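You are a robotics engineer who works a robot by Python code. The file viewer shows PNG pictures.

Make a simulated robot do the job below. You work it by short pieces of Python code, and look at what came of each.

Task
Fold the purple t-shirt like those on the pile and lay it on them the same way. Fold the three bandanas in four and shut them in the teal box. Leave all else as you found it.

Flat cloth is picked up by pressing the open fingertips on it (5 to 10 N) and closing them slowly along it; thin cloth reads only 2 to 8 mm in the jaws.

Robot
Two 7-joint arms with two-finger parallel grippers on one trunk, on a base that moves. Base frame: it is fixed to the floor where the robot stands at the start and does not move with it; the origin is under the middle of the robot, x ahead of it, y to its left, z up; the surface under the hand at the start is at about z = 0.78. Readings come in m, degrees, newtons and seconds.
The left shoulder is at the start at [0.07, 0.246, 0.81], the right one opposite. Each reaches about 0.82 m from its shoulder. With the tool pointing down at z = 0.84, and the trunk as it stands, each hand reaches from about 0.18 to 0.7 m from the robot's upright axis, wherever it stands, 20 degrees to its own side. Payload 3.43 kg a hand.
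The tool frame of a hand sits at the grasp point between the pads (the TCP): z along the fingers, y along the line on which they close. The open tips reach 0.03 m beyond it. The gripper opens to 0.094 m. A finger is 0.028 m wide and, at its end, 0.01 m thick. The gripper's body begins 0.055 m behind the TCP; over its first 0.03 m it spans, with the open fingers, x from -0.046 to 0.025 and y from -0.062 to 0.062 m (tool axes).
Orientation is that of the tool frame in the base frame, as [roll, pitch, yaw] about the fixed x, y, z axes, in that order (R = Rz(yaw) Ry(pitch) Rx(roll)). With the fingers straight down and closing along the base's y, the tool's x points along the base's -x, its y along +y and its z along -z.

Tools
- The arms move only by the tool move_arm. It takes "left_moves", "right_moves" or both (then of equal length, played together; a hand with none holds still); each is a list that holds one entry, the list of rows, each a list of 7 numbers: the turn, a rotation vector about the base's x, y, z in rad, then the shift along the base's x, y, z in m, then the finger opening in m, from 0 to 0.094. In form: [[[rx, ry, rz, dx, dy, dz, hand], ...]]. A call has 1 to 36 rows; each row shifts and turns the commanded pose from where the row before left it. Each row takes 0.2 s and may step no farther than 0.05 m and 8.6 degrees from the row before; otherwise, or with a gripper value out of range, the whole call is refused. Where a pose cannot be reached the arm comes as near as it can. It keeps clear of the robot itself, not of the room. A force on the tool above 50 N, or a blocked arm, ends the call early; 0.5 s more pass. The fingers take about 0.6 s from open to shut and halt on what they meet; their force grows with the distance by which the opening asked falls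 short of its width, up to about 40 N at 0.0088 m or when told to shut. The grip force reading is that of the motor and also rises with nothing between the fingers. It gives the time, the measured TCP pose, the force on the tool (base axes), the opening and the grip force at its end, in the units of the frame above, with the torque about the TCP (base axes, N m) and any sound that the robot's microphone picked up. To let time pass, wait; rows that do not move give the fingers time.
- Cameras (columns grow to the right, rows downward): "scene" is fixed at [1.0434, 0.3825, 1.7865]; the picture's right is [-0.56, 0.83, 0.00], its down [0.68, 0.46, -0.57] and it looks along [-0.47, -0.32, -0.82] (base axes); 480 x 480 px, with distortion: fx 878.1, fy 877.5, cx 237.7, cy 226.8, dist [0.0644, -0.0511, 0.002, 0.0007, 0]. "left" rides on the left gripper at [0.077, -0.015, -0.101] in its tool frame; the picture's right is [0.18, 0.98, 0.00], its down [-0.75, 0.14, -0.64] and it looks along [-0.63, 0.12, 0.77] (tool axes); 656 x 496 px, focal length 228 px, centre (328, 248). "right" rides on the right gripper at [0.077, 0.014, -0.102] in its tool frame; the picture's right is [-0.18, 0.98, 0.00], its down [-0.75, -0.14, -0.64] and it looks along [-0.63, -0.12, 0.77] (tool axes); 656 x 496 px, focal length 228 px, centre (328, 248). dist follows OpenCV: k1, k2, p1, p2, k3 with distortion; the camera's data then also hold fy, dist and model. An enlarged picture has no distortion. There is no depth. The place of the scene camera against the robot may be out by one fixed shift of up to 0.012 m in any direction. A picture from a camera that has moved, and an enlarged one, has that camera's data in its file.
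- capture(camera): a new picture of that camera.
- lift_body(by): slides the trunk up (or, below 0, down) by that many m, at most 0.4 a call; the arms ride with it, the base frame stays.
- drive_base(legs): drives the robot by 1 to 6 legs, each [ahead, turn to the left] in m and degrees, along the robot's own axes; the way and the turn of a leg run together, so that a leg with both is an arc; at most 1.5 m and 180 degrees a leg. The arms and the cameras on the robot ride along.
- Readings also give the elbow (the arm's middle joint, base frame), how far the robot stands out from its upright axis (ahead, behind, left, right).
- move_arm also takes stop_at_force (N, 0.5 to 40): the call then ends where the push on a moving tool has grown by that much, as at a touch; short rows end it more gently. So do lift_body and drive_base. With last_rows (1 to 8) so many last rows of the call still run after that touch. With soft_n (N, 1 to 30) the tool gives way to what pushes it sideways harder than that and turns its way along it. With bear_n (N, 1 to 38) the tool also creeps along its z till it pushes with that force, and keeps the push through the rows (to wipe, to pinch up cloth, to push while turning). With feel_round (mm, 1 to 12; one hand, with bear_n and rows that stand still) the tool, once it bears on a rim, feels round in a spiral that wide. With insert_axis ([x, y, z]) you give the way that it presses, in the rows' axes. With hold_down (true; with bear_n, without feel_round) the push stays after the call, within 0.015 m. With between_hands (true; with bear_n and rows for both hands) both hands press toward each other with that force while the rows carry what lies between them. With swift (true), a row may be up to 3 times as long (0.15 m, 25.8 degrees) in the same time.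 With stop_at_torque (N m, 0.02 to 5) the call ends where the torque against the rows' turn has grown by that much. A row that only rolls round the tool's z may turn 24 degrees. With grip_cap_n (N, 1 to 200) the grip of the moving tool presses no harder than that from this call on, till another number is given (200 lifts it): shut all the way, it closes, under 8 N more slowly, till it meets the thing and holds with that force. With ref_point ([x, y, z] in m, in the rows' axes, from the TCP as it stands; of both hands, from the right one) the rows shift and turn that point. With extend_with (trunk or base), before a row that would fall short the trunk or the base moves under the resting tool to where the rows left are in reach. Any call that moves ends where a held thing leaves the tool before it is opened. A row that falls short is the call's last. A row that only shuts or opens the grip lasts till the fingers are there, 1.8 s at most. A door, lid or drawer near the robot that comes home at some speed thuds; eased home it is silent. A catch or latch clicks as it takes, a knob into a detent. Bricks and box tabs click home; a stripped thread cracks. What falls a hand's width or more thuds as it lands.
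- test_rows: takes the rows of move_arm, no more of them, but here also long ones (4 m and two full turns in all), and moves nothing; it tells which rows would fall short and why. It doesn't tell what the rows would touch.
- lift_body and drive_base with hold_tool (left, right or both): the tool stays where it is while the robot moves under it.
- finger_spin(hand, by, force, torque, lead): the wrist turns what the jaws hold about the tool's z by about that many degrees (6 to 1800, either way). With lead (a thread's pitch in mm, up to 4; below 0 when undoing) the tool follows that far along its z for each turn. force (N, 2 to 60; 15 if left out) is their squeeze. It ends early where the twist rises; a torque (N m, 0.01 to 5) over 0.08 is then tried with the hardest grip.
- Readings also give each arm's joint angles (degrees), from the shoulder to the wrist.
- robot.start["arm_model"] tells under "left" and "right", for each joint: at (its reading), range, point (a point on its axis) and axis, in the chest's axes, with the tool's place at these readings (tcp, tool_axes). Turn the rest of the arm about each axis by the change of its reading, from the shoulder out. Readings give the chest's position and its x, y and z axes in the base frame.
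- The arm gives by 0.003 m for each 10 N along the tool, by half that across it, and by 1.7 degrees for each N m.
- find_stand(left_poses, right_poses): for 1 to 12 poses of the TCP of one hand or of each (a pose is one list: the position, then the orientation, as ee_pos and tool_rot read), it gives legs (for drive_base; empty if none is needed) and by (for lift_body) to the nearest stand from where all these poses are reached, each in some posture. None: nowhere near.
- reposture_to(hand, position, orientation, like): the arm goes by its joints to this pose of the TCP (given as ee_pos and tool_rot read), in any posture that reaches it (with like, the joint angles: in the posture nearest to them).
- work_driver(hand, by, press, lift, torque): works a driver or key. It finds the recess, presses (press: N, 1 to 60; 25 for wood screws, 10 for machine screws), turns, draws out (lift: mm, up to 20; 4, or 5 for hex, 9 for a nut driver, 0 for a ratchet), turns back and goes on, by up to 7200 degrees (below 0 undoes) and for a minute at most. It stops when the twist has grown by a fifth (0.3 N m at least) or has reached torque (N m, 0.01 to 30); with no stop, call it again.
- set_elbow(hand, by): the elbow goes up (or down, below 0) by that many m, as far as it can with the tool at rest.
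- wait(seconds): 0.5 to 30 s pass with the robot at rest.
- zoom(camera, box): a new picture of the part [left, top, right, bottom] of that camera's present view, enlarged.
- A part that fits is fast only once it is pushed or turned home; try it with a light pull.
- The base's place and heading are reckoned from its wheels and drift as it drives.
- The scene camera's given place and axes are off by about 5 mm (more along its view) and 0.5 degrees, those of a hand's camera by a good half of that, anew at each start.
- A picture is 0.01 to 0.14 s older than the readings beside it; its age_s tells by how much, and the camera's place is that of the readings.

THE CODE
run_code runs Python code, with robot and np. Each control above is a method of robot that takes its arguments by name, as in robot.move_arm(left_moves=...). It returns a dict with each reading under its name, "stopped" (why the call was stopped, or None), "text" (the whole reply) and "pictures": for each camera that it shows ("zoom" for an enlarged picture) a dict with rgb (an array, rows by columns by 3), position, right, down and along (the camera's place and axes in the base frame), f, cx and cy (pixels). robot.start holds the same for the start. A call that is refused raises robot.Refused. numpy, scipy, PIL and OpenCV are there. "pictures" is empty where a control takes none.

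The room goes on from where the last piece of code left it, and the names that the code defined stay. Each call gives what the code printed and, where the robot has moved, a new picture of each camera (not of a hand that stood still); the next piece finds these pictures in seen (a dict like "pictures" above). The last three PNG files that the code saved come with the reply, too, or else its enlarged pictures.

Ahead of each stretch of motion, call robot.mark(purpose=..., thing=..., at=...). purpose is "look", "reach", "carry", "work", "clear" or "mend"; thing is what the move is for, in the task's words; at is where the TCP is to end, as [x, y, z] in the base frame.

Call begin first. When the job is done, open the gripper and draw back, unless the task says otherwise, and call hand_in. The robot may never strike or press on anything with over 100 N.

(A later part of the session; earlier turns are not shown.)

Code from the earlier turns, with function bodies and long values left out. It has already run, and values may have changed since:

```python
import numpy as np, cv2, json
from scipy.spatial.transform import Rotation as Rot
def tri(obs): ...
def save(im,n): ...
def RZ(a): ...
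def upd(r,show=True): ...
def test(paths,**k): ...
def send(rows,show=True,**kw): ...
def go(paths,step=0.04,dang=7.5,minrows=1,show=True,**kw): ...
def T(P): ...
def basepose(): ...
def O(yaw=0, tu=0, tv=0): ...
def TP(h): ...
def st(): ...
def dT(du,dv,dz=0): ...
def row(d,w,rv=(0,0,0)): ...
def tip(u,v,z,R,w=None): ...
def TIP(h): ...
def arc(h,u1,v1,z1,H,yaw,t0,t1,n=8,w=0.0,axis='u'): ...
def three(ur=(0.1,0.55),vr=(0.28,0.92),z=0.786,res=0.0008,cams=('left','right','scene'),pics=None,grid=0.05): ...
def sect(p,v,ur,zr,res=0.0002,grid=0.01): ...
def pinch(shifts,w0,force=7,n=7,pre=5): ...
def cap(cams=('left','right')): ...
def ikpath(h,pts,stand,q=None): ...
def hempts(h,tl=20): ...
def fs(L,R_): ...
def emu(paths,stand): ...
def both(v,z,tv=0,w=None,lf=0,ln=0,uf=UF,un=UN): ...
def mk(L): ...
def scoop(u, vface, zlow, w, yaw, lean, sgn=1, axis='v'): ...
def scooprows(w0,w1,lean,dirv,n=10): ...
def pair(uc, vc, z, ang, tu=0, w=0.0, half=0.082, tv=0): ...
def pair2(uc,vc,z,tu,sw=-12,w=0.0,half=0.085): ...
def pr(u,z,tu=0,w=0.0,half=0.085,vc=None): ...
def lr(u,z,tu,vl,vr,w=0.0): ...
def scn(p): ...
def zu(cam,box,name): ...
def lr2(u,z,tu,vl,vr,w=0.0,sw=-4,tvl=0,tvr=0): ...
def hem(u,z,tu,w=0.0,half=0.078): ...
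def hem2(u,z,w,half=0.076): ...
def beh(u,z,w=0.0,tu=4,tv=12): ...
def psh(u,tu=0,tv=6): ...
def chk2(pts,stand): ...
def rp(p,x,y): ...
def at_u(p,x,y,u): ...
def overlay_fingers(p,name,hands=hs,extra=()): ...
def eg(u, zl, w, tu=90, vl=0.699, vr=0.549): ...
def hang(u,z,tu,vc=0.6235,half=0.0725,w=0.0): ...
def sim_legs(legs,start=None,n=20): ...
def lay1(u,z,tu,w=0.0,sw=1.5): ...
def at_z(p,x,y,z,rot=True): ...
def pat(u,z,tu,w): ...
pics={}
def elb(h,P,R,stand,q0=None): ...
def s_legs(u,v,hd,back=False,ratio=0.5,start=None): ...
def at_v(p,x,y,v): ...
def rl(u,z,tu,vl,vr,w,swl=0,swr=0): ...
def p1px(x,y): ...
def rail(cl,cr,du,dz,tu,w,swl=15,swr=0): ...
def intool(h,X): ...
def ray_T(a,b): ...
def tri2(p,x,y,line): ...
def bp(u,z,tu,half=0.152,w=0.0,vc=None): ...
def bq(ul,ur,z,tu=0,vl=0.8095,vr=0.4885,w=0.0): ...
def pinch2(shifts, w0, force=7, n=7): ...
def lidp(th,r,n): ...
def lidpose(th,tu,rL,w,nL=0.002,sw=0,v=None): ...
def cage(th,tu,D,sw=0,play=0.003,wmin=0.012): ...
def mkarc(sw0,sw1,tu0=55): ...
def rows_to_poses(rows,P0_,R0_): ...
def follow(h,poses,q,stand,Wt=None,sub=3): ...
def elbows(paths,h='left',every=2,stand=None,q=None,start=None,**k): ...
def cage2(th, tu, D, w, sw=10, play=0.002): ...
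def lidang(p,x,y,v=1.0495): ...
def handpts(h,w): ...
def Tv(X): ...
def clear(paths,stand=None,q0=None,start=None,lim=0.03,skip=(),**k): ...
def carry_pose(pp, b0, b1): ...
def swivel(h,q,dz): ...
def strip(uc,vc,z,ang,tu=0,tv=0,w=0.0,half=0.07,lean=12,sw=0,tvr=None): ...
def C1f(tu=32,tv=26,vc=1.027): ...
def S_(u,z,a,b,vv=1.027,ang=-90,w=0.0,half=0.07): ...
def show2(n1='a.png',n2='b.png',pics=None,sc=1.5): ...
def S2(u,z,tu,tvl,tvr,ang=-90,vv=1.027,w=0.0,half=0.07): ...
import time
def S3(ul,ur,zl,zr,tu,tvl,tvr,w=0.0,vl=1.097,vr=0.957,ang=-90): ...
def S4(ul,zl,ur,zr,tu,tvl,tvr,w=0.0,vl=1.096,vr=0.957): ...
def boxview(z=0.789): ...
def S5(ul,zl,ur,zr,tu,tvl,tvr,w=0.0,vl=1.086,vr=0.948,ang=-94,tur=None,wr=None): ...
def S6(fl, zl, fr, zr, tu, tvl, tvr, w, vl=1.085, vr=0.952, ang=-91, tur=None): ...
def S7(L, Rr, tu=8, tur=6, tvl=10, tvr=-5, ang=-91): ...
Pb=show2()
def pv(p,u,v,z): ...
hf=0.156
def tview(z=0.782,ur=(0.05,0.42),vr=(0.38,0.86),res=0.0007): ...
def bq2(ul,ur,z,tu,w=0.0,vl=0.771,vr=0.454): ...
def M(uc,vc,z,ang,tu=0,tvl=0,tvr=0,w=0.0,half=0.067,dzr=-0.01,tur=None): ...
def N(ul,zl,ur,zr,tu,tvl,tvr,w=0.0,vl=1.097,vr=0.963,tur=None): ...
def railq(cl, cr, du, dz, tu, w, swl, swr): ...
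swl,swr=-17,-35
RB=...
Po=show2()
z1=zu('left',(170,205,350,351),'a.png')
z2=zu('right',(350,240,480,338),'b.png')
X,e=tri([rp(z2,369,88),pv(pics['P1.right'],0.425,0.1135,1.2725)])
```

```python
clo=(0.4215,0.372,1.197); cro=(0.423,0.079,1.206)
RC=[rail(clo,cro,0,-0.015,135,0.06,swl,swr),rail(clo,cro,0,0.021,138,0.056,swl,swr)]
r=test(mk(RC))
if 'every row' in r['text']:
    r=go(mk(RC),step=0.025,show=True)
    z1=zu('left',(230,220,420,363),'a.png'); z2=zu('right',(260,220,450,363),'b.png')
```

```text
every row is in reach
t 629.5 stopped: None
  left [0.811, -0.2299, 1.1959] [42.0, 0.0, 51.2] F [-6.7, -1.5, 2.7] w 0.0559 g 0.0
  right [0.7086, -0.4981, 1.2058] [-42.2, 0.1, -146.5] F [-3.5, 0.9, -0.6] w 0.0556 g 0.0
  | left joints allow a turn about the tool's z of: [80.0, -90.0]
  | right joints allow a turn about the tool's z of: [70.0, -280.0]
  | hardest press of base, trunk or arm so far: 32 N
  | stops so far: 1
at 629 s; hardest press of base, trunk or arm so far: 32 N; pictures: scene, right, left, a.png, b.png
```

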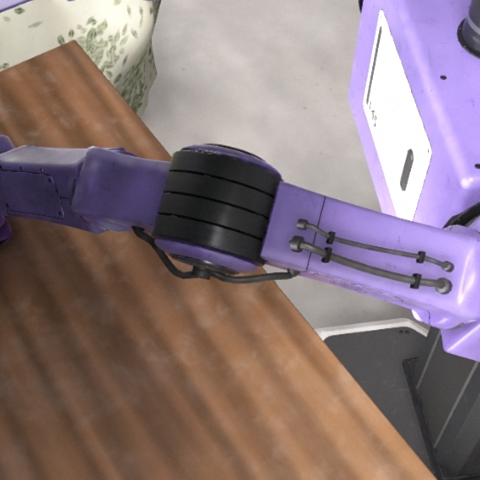

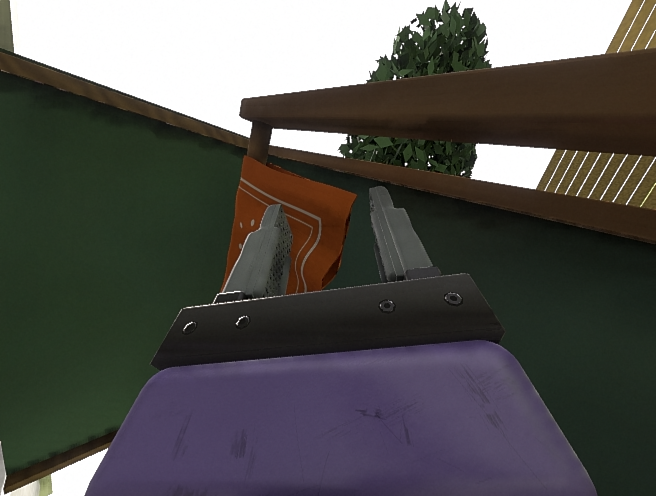

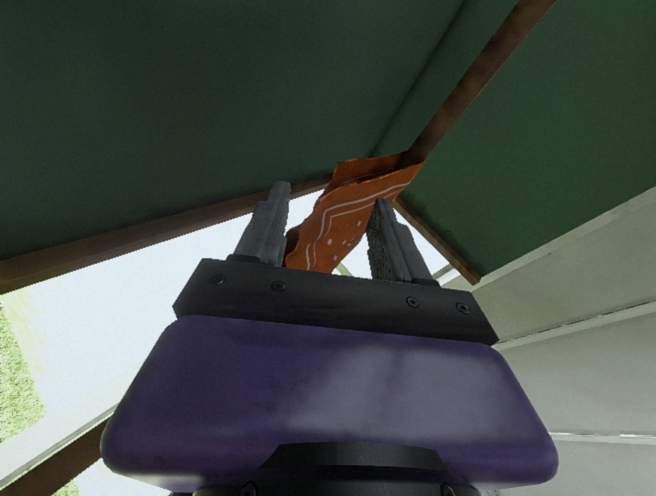

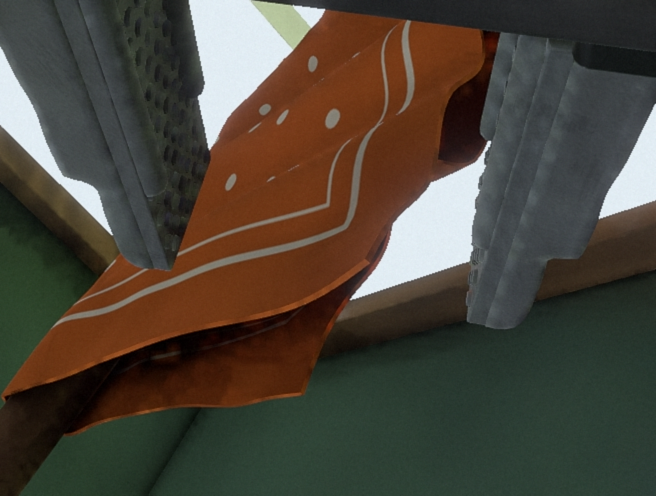

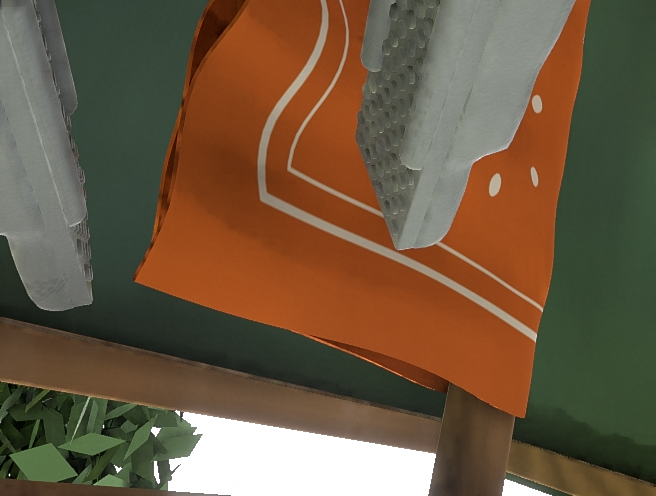

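```python
for u in (0.41,0.42,0.43,0.44,0.45):
    print(u,'R',np.round(at_u(z2,135,281,u),3),'Rline',np.round(at_u(z2,263,198,u),3),'edge',np.round(at_u(z2,160,190,u),3),'L',np.round(at_u(z1,366,262,u),3),'Lback',np.round(at_u(z1,303,396,u),3))
print(TIP('left'),TIP('right'))
z3=zu('right',(285,225,345,315),'c.png')
im=z3['rgb'][::-1,::-1].astype(float)/255; save((np.clip(im**0.6,0,1)*255).astype(np.uint8),'c.png')
```

```text
0.41 R [0.41  0.064 1.198] Rline [0.41  0.084 1.221] edge [0.41  0.078 1.198] L [0.41  0.408 1.18 ] Lback [0.41  0.428 1.179]
0.42 R [0.42  0.064 1.207] Rline [0.42  0.087 1.231] edge [0.42  0.08  1.206] L [0.42  0.393 1.198] Lback [0.42  0.418 1.196]
0.43 R [0.43  0.065 1.215] Rline [0.43  0.089 1.242] edge [0.43  0.082 1.214] L [0.43  0.377 1.216] Lback [0.43  0.407 1.214]
0.44 R [0.44  0.065 1.223] Rline [0.44  0.091 1.253] edge [0.44  0.084 1.222] L [0.44  0.361 1.233] Lback [0.44  0.396 1.232]
0.45 R [0.45  0.065 1.231] Rline [0.45  0.094 1.263] edge [0.45  0.085 1.231] L [0.45  0.346 1.251] Lback [0.45  0.386 1.249]
[0.4216 0.3721 1.2182] [0.4228 0.0794 1.228 ]
at 629 s; hardest press of base, trunk or arm so far: 32 N; pictures: c.png
```

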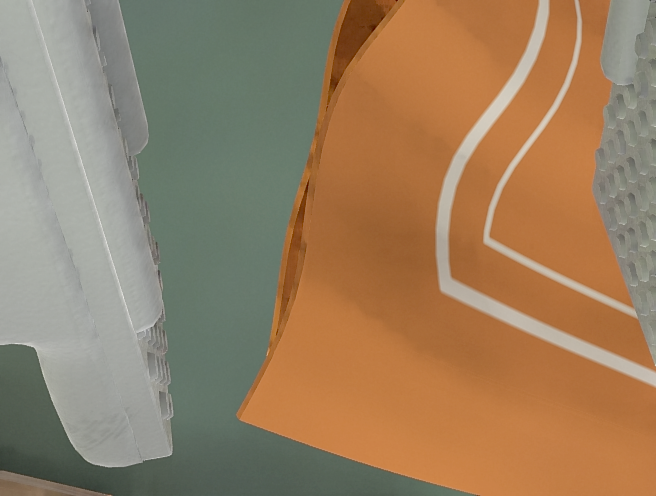

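```python
Rl_=RZ(swl)*O(-90,138); Rr_=RZ(swr)*O(90,138)
CL=[(tip(0.4215,0.372,1.22,Rl_,0.056),tip(0.4228,0.0794,1.234,Rr_,0.056)),(tip(0.4215,0.372,1.2205,Rl_,0.02),tip(0.418,0.08,1.237,Rr_,0.02)),(tip(0.4215,0.372,1.221,Rl_,0.012),tip(0.42,0.08,1.243,Rr_,0.012)),(tip(0.4215,0.372,1.221,Rl_,0.0),tip(0.42,0.08,1.243,Rr_,0.0))]
r=go(mk(CL[:1]),minrows=1,show=False)
r=go(mk(CL[1:2]),minrows=4,show=False)
r=go(mk(CL[2:3]),minrows=2,show=False)
r=send({'left':[row([0,0,0],0)]*2,'right':[row([0,0,0],0)]*2})
z1=zu('left',(230,220,420,363),'a.png'); z2=zu('right',(260,220,450,363),'b.png')
```

```text
t 638.6 stopped: None
  left [0.81, -0.2304, 1.1984] [42.1, -0.1, 51.6] F [-6.2, -1.7, 3.1] w 0.0022 g 9.6
  right [0.706, -0.4968, 1.2204] [-41.9, 0.3, -146.5] F [-3.1, 1.6, -0.1] w 0.0043 g 39.7
  | left joints allow a turn about the tool's z of: [80.0, -100.0]
  | right joints allow a turn about the tool's z of: [70.0, -280.0]
  | hardest press of base, trunk or arm so far: 32 N
  | stops so far: 1
at 639 s; hardest press of base, trunk or arm so far: 32 N; pictures: scene, right, left, a.png, b.png
```

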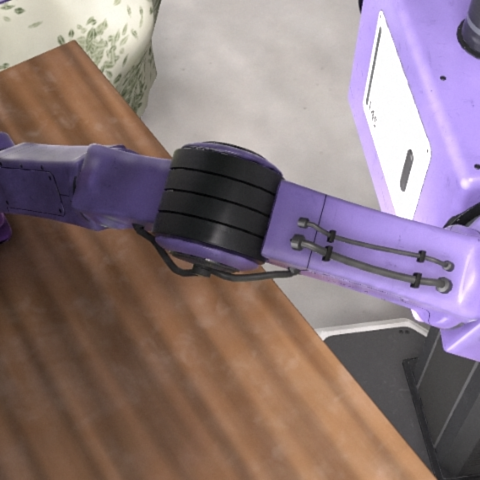

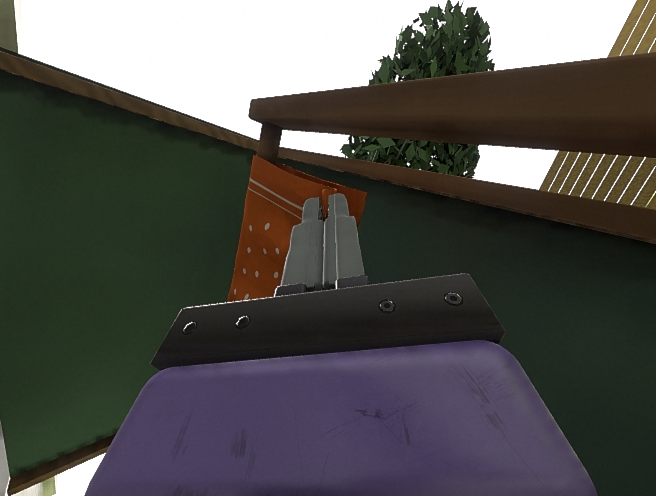

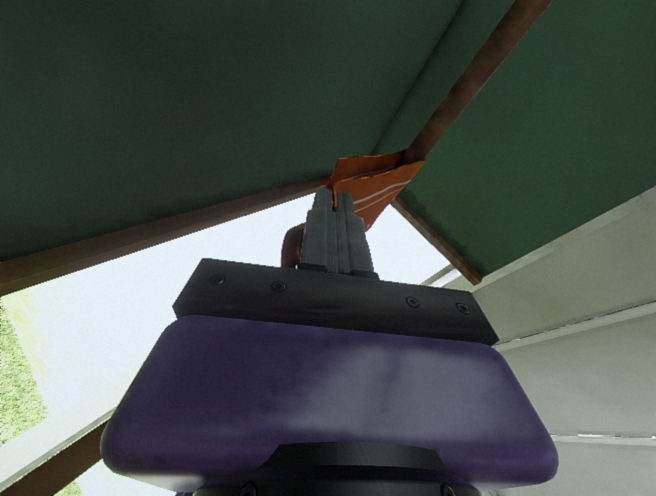

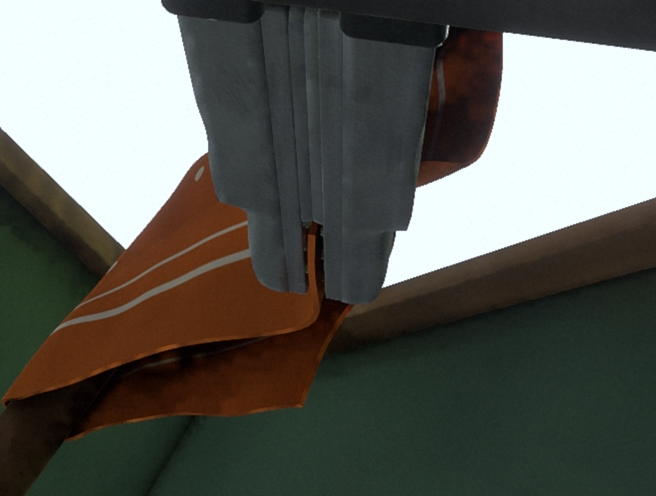

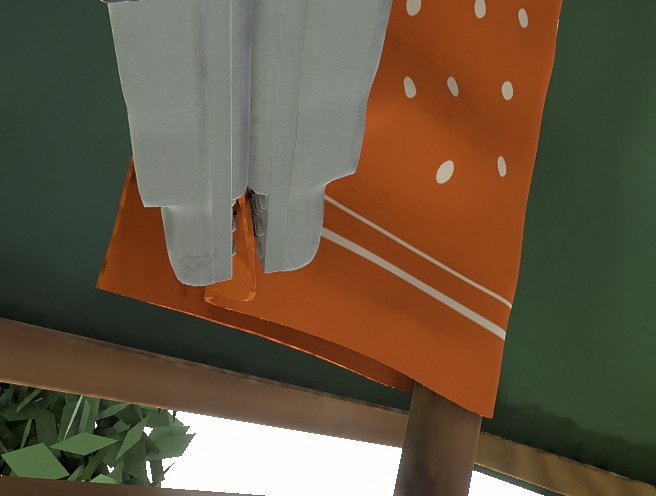

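```python
PO=[(tip(0.372,0.385,1.24,RZ(-17)*O(-90,122),0.0),tip(0.37,0.087,1.255,RZ(-32)*O(90,122),0.0)),rl(0.29,1.255,95,0.42,0.115,0.0,-17,-26),rl(0.20,1.25,68,0.46,0.15,0.0,-15,-19)]
q=clear(mk(PO),lim=0.06,skip=('blue','orange')); print({h:np.round(v) for h,v in q.items()})
r=test(mk(PO))
if 'every row' in r['text']:
    robot.mark(purpose='carry',thing='orange bandana',at=[float(x) for x in bp(0.338,1.122,45,hf)[0][0]])
    r=go(mk(PO),step=0.03,dang=7); st()
    P=show2()
```

```text
left 10 rows {} joint margin [19 16 68 33 28 48 90]
  right 10 rows {'postR': (0.058, 'finger', 0)} joint margin [-17  15 137  30 -68  80  49]
{'left': array([ 151.,   12.,   79.,  110.,  -63., -110.,   49.]), 'right': array([ 187.,   24.,    1.,  114., -232.,    9.,  114.])}
right hand would fall short: row 5, 6, 7, 8, 9, 10 (row 5: joint 5 at its end (1 is at the shoulder); short by 0.004 m and 1.0 degrees; another posture of the arm reaches the last pose; with extend_with the robot looks for a place from which the rows are in reach)
at 639 s; hardest press of base, trunk or arm so far: 32 N; pictures: scene
```

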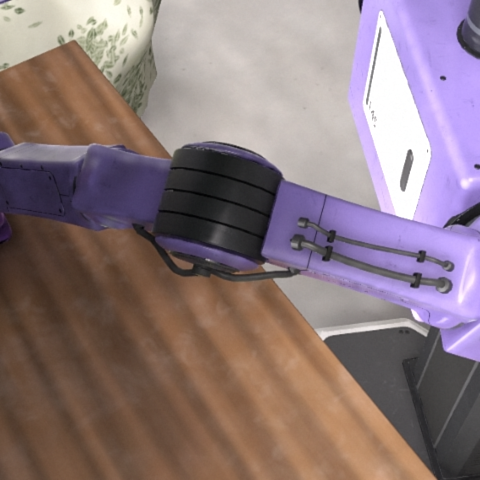

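```python
st()
for s1,s2,s3 in((-42,-50,-42),(-45,-58,-45)):
    PO=[(tip(0.372,0.385,1.24,RZ(-17)*O(-90,122),0.0),tip(0.37,0.087,1.255,RZ(s1)*O(90,122),0.0)),rl(0.29,1.25,92,0.42,0.115,0.0,-17,s2),rl(0.20,1.245,60,0.46,0.15,0.0,-15,s3)]
    q=clear(mk(PO),lim=0.06,skip=('blue','orange')); print({h:np.round(v) for h,v in q.items()})
    r=test(mk(PO))
```

```text
left T [0.4017 0.3772 1.1984] q [114.9, -10.7, 35.0, 65.8, -141.7, -115.9, 86.0] elbow [0.1672 0.6858 1.22  ]
  right T [0.4034 0.0912 1.2204] q [105.0, -3.5, -7.3, 36.1, -142.3, -82.1, 106.0] elbow [0.0105 0.3083 1.171 ]
  left 11 rows {} joint margin [20 16 67 35 27 48 90]
  right 11 rows {'postR': (0.058, 'finger', 0)} joint margin [-12   5 139  35  25  80  67]
{'left': array([ 150.,   13.,   80.,  106.,  -56., -109.,   43.]), 'right': array([182.,  12.,   8., 109., -57., -35., -16.])}
every row is in reach
  left 12 rows {} joint margin [20 16 67 35 27 48 89]
  right 12 rows {'postR': (0.057, 'finger', 0)} joint margin [-10  14 133  36  25  80  68]
{'left': array([ 150.,   13.,   80.,  106.,  -56., -109.,   43.]), 'right': array([180.,  18.,  14., 108., -64., -46.,  -5.])}
every row is in reach
at 639 s; hardest press of base, trunk or arm so far: 32 N; pictures: scene
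```

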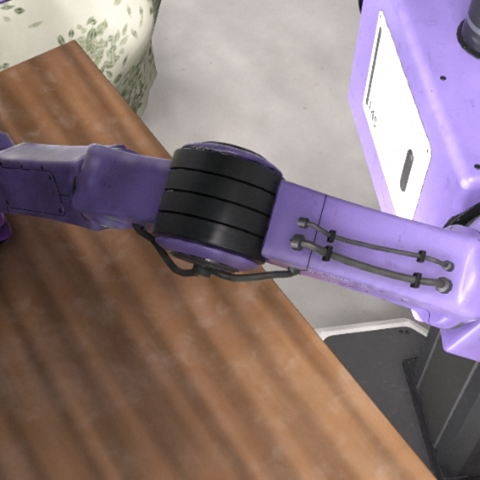

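```python
s1,s2,s3=-43,-52,-42
PO=[(tip(0.372,0.385,1.24,RZ(-17)*O(-90,122),0.0),tip(0.37,0.087,1.255,RZ(s1)*O(90,122),0.0)),rl(0.29,1.25,92,0.42,0.115,0.0,-17,s2),rl(0.20,1.245,60,0.46,0.15,0.0,-15,s3)]
r=test(mk(PO),step=0.03,dang=7)
if 'every row' in r['text']:
    robot.mark(purpose='carry',thing='orange bandana',at=[float(x) for x in bp(0.338,1.122,45,hf)[0][0]])
    r=go(mk(PO),step=0.03,dang=7); st()
    P=show2()
```

```text
every row is in reach
t 642.0 stopped: None
  left [0.6325, -0.0629, 1.2602] [119.8, 0.1, 53.2] F [-3.0, -1.2, 2.1] w 0.0022 g 9.8
  right [0.5277, -0.3433, 1.2607] [-119.9, -0.1, -153.4] F [-3.2, -0.3, -2.0] w 0.0043 g 39.8
  | left joints allow a turn about the tool's z of: [240.0, -140.0]
  | right joints allow a turn about the tool's z of: [170.0, -170.0]
  | hardest press of base, trunk or arm so far: 32 N
  | stops so far: 1
  left T [0.1749 0.4673 1.2602] q [149.5, 13.1, 80.5, 105.7, -57.2, -109.4, 43.4] elbow [0.1101 0.8321 1.371 ]
  right T [0.181  0.168  1.2607] q [169.6, 41.8, 33.8, 108.6, -76.8, -68.0, 0.0] elbow [-0.2742  0.2285  1.343 ]
at 643 s; hardest press of base, trunk or arm so far: 32 N; pictures: scene, right, left, a.png, b.png
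```

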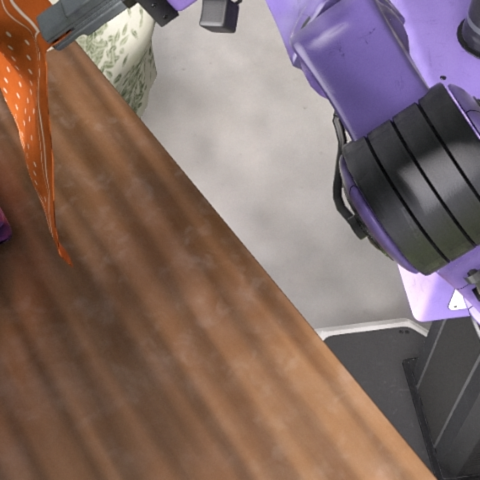

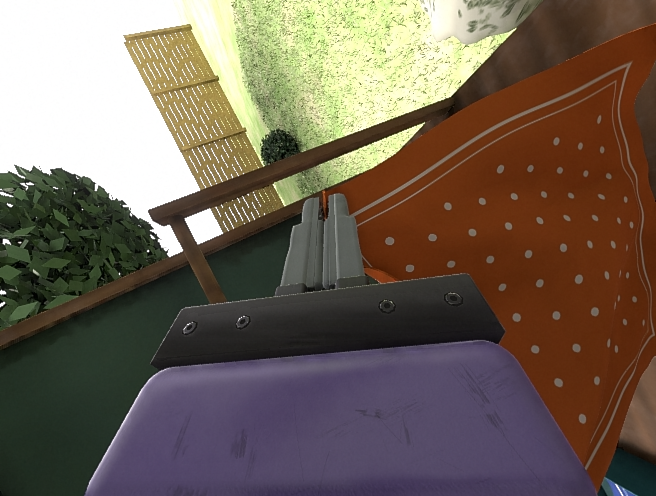

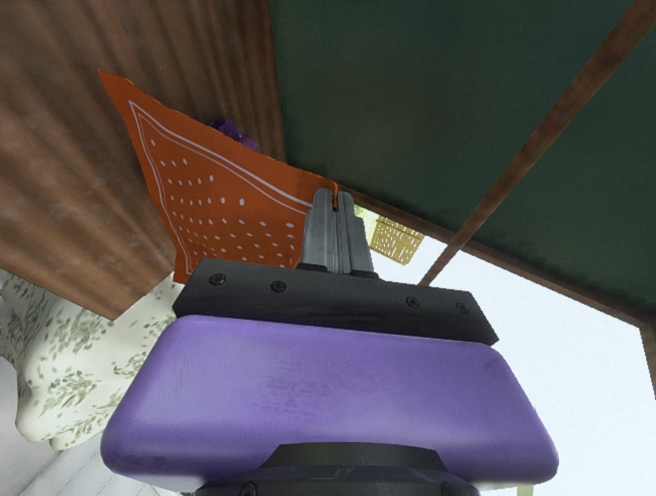

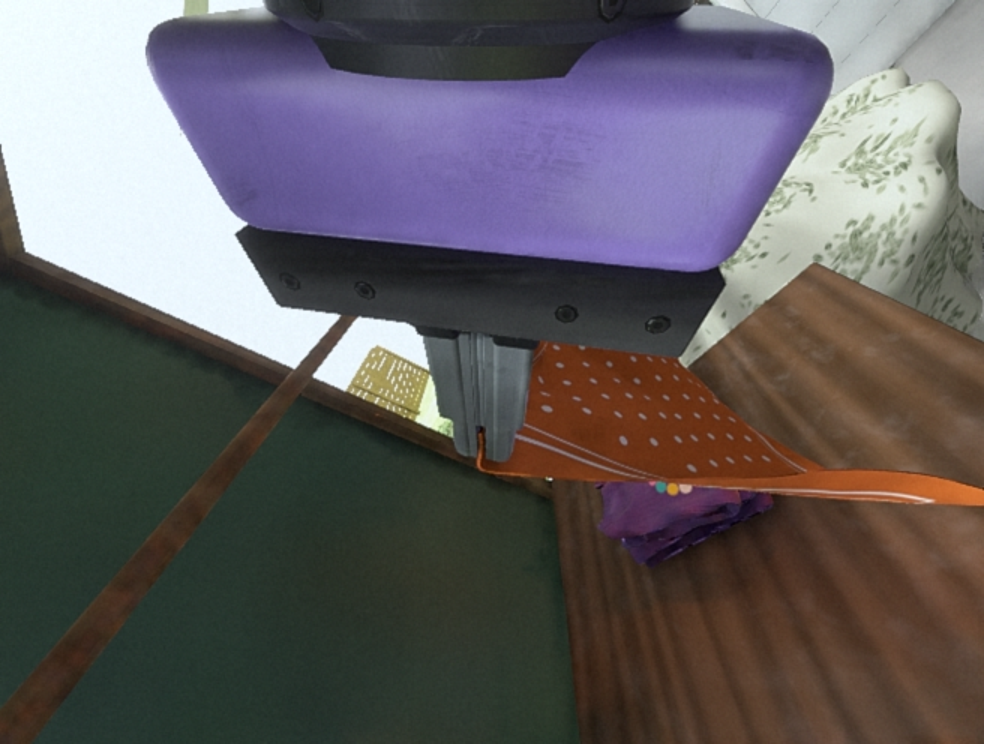

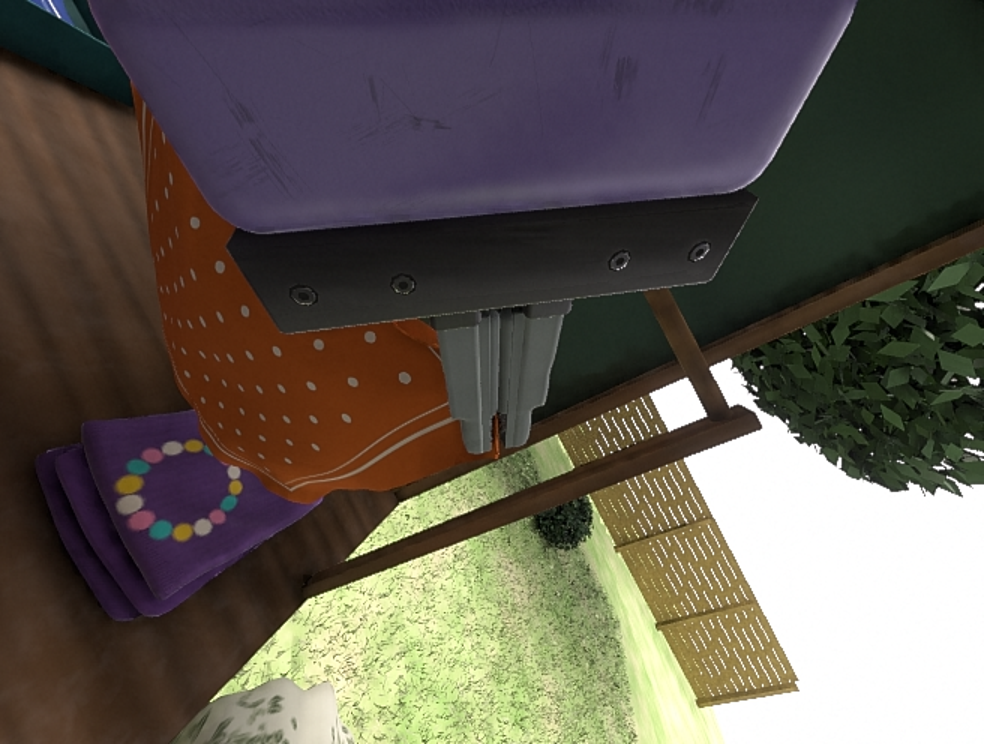

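```python
r=robot.drive_base(legs=[[-0.027,25]]); upd(r,False); print(r['stopped'],basepose()); st()
VC=0.62; hf=0.157
def bo(u,z,tu,vl=None,vr=None,w=0.0,ur=None,k=1.0):
    vl=VC+hf if vl is None else vl; vr=VC-hf if vr is None else vr
    Rl=O(-90,tu); Rr=O(90,tu); n=Rl.apply([0,1,0]); n=n if n@O(-90,0).apply([0,0,0])+0==0 else n
    # skew within the cloth's plane: tips toward -v
    def sk(R,a):
        zt=R.apply([0,0,1]); ax=np.cross(zt,dT(0,-1,0)); return Rot.from_rotvec(ax/np.linalg.norm(ax)*np.radians(a))*R
    return tip(u,vl,z,sk(Rl,5*k),w),tip(u if ur is None else ur,vr,z,sk(Rr,12*k),w)
HG=[bo(0.30,1.19,52,0.72,0.408,ur=0.33),bo(0.338,1.125,45)]
LY=[bo(0.328,1.108,42),bo(0.293,1.099,37),bo(0.253,1.087,31),bo(0.205,1.066,22),bo(0.158,1.035,13),bo(0.115,0.992,5)]
q=clear(mk(HG+LY),lim=0.06,skip=('blue','orange')); print({h:np.round(v) for h,v in q.items()})
r=test(mk(HG+LY))
```

```text
None (np.float64(-0.236), np.float64(0.6738), np.float64(-0.8313146864317034))
  left T [0.1999 0.6552 1.2602] q [149.5, 13.0, 80.4, 105.6, -57.3, -109.3, 43.3] elbow [-0.0132  0.9584  1.371 ]
  right T [0.331  0.386  1.2599] q [169.6, 41.8, 33.6, 108.7, -76.9, -67.9, -0.1] elbow [-0.1071  0.2496  1.343 ]
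  left 12 rows {'pillar': (0.012, 'elbow', 11)} joint margin [ 27  44  63   9  86  60 136]
  right 12 rows {} joint margin [  0  54 110   8  89  81 167]
{'left': array([123.,  51.,  76., 135., -43., -94.,  20.]), 'right': array([164.,  37.,  35., 136., -34., -82.,  -3.])}
every row is in reach
at 651 s; hardest press of base, trunk or arm so far: 32 N; pictures: scene, right, left
```

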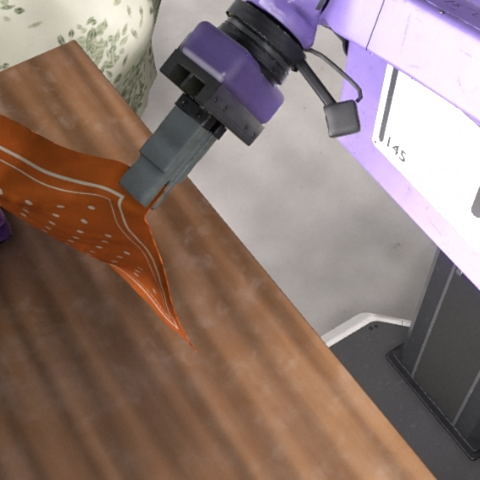

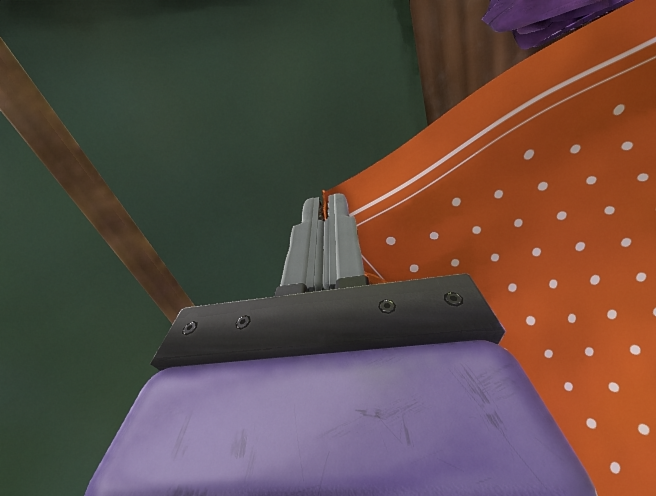

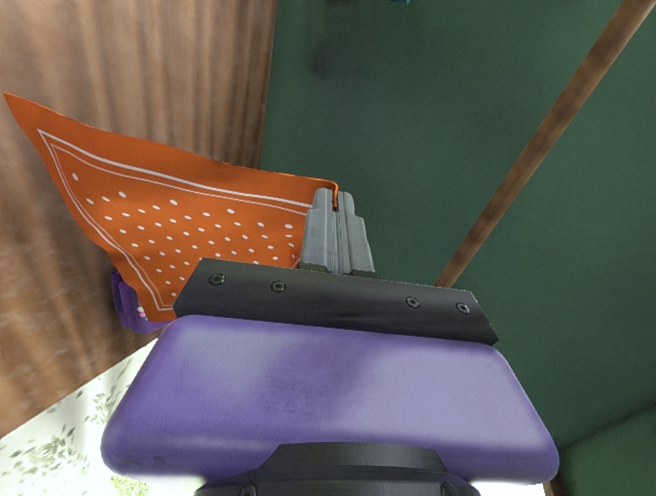

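```python
VC=0.61
def bo(u,z,tu,vl=None,vr=None,w=0.0,ur=None,kl=0,kr=12):
    vl=VC+hf if vl is None else vl; vr=VC-hf if vr is None else vr
    def sk(R,a):
        zt=R.apply([0,0,1]); ax=np.cross(zt,dT(0,-1,0)); return Rot.from_rotvec(ax/np.linalg.norm(ax)*np.radians(a))*R
    return tip(u,vl,z,sk(O(-90,tu),kl),w),tip(u if ur is None else ur,vr,z,sk(O(90,tu),kr),w)
HG=[bo(0.30,1.19,52,0.725,0.415,ur=0.335),bo(0.338,1.125,45)]
LY=[bo(0.328,1.108,42),bo(0.293,1.099,37),bo(0.253,1.087,31),bo(0.205,1.066,22),bo(0.158,1.035,13),bo(0.115,0.992,5)]
q=clear(mk(HG+LY),lim=0.06,skip=('blue','orange')); print({h:np.round(v) for h,v in q.items()})
r=go(mk(HG),step=0.022,dang=6,show=False); st()
r=robot.wait(seconds=1.0); upd(r)
P=show2(pics=cap(('left','right','scene')))
```

```text
left 12 rows {'pillar': (0.04, 'elbow', 11)} joint margin [ 26  44  66  12  87  58 135]
  right 12 rows {} joint margin [  1  56 110   7  89  80 167]
{'left': array([125.,  43.,  74., 132., -40., -96.,  24.]), 'right': array([165.,  39.,  33., 137., -35., -83.,  -4.])}
  left T [0.3164 0.7664 1.1465] q [125.5, 37.1, 78.0, 109.3, -76.5, -90.9, 11.9] elbow [0.0437 1.0725 1.263 ]
  right T [0.3166 0.4586 1.1457] q [148.6, 42.9, 50.2, 113.6, -74.2, -81.5, 2.9] elbow [-0.0381  0.2491  1.308 ]
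t 659.1 stopped: None
  left [0.8748, 0.163, 1.1462] [135.0, 0.0, 68.1] F [-2.8, -1.5, 1.5] w 0.0022 g 9.2
  right [0.7615, -0.1231, 1.1457] [-134.4, -8.3, -120.2] F [-0.9, -1.0, -3.1] w 0.0043 g 39.8
  | hardest press of base, trunk or arm so far: 32 N
  | stops so far: 1
at 661 s; hardest press of base, trunk or arm so far: 32 N; pictures: scene, right, left, a.png, b.png
```

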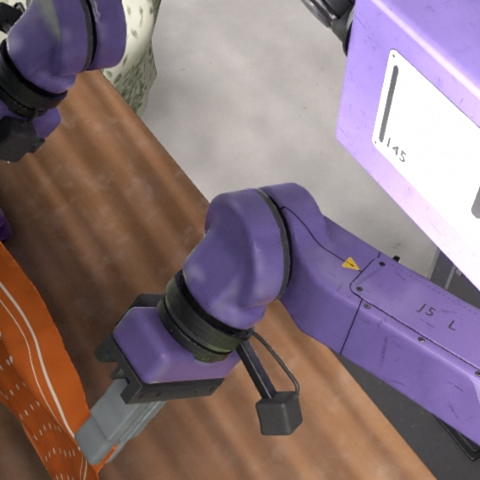

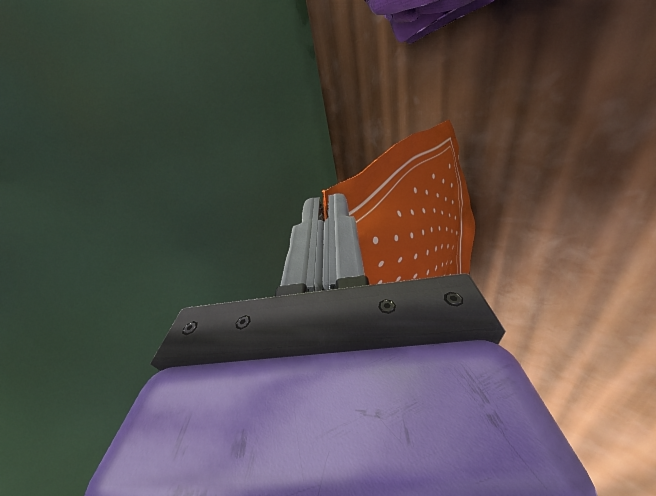

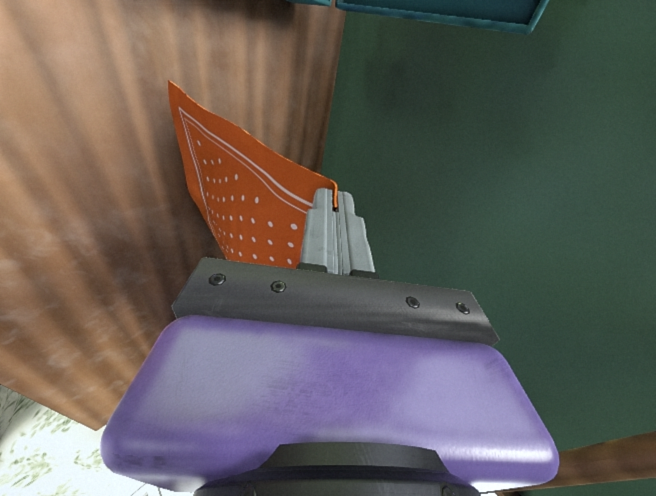

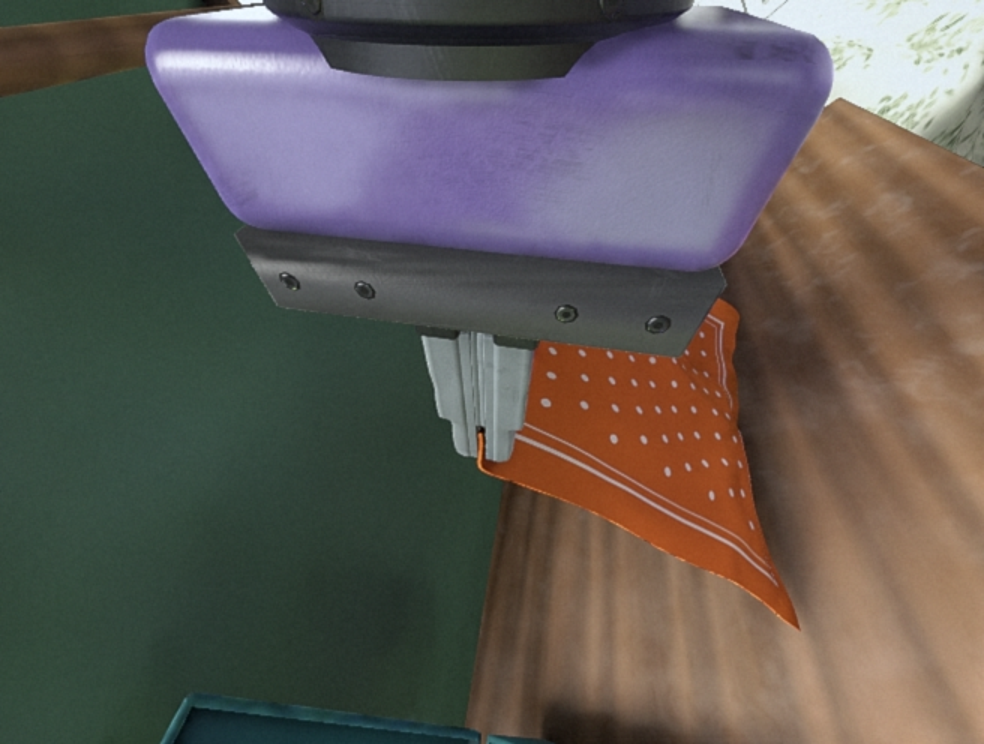

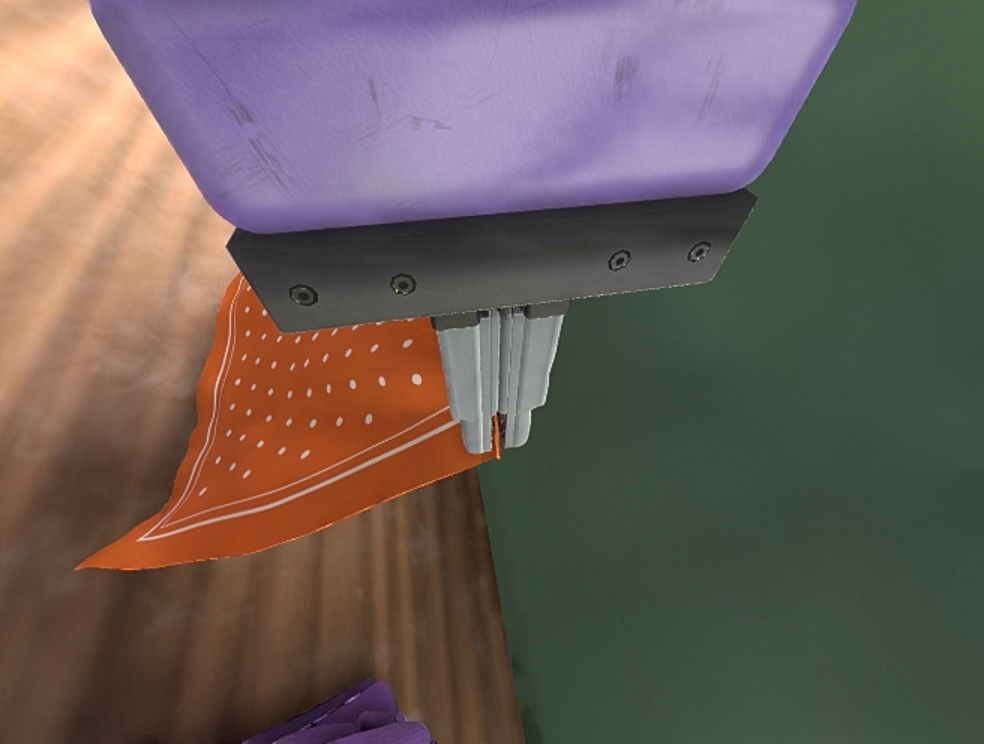

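```python
r=robot.wait(seconds=3.0); upd(r,False)
ims=[]
for i in range(4):
    p=robot.capture(camera='right')['pictures']['right']; ims.append(p['rgb'][::-1,::-1][120:460,0:400]); time.sleep(0.25)
save(np.vstack([np.hstack(ims[:2]),np.hstack(ims[2:])]),'a.png')
```

```text
at 672 s; hardest press of base, trunk or arm so far: 32 N; pictures: scene, a.png
```

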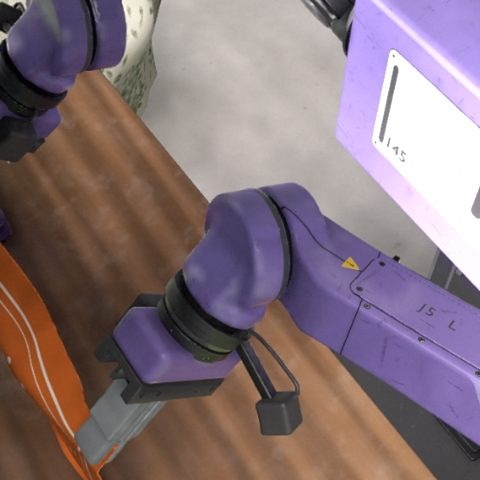

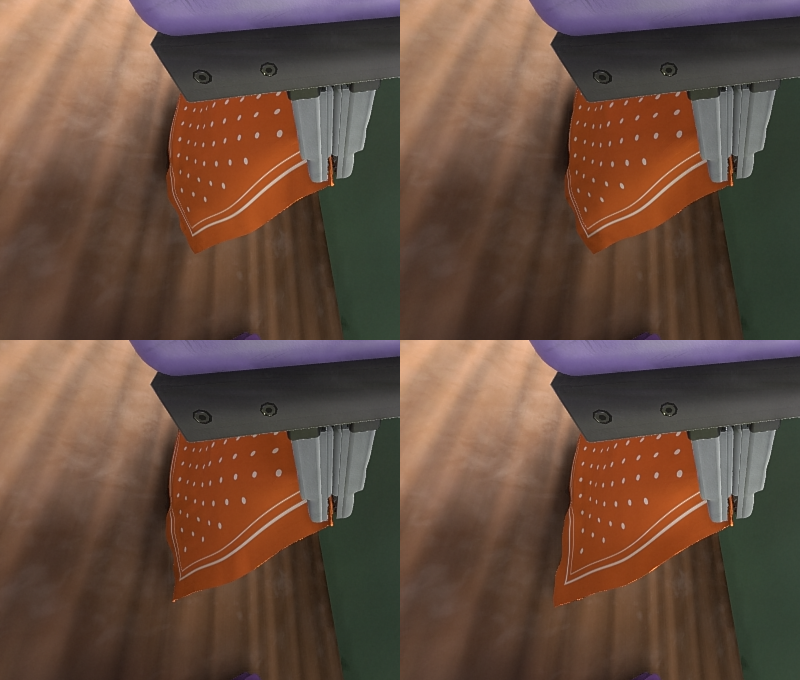

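```python
robot.mark(purpose='work',thing='orange bandana',at=[float(x) for x in bo(0.29,0.795,-25)[0][0]])
r=go(mk(LY),step=0.02,dang=6); st()
P=tview()
```

```text
t 675.8 stopped: None
  left [0.6843, 0.2388, 1.0222] [174.8, -0.1, 68.3] F [-0.7, -0.9, 0.6] w 0.0022 g 9.5
  right [0.5711, -0.0474, 1.0218] [-174.7, -12.3, -112.6] F [-0.1, -0.1, -0.3] w 0.0046 g 40.1
  | left joints allow a turn about the tool's z of: [240.0, -190.0]
  | right joints allow a turn about the tool's z of: [180.0, -230.0]
  | hardest press of base, trunk or arm so far: 32 N
  | stops so far: 1
  left T [0.1116 0.7668 1.0222] q [125.8, 42.0, 74.2, 131.1, -40.4, -95.7, 23.7] elbow [0.032  1.0937 1.255 ]
  right T [0.1121 0.459  1.0218] q [152.1, 52.0, 45.5, 137.1, -38.3, -99.5, 8.3] elbow [-0.064   0.2141  1.287 ]
at 678 s; hardest press of base, trunk or arm so far: 32 N; pictures: scene, right, left, o1.png, o2.png, o3.png
```

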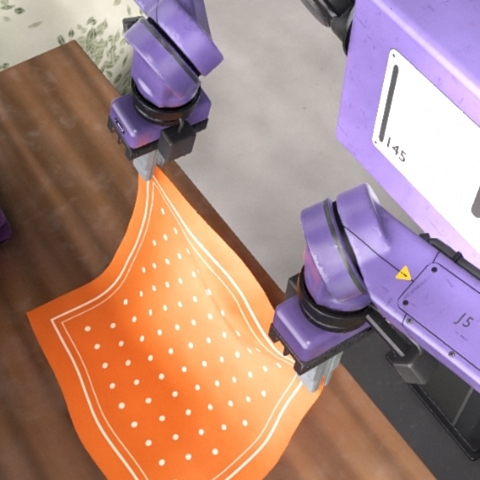

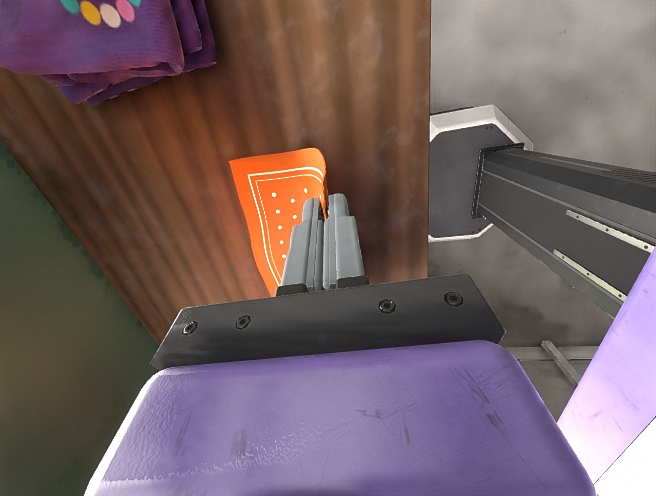

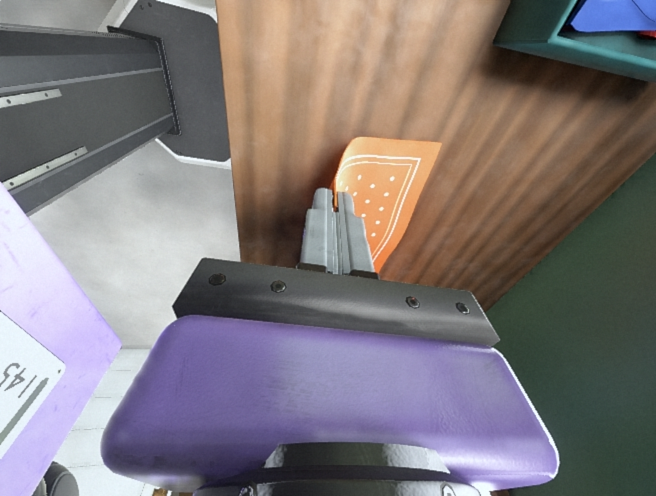

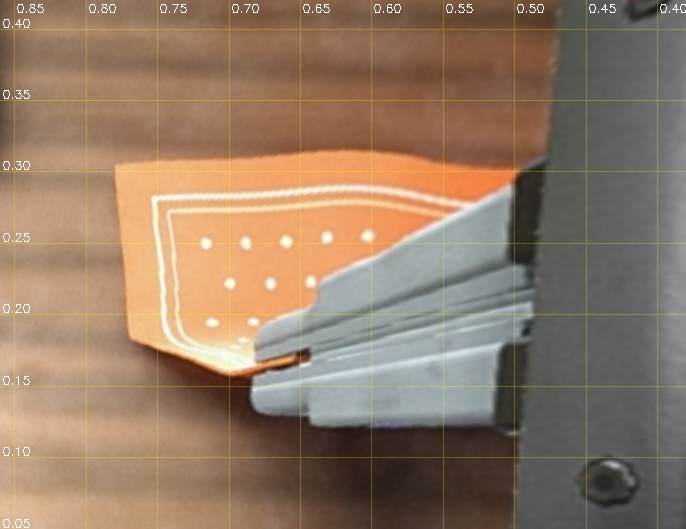

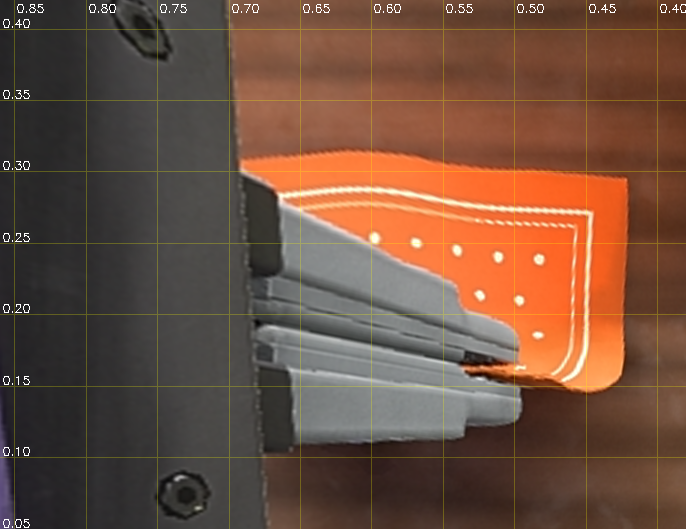

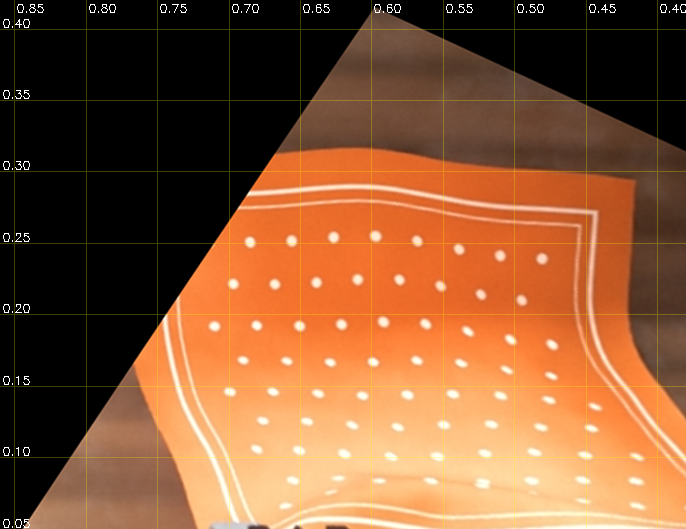

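```python
BK=[bo(0.118,0.945,0,0.764,0.447,ur=0.115),bo(0.157,0.90,-6,0.762,0.442,ur=0.152),bo(0.21,0.858,-14,0.76,0.439,ur=0.204),bo(0.255,0.822,-22,0.759,0.438,ur=0.247)]
q=clear(mk(BK),lim=0.05,skip=('blue','orange'))
r=test(mk(BK))
if 'every row' in r['text']:
    r=go(mk(BK),step=0.022,dang=6,show=False); st()
    P=tview()
    z2=zu('right',(260,230,420,351),'o1.png')
```

```text
left 7 rows {'pillar': (0.045, 'elbow', 0)} joint margin [ 49  44  75  14 117  61 150]
  right 7 rows {} joint margin [ 24  50 100   8 118  63 151]
every row is in reach
  left T [0.2653 0.7591 0.8502] q [93.1, 19.9, 68.5, 73.3, -31.4, -103.2, -9.2] elbow [0.1185 0.9925 1.129 ]
  right T [0.2579 0.4448 0.8488] q [107.6, 27.2, 45.7, 81.5, -30.1, -99.8, -22.6] elbow [0.0891 0.3137 1.185 ]
at 686 s; hardest press of base, trunk or arm so far: 32 N; pictures: scene, right, left, o2.png, o3.png, o1.png
```

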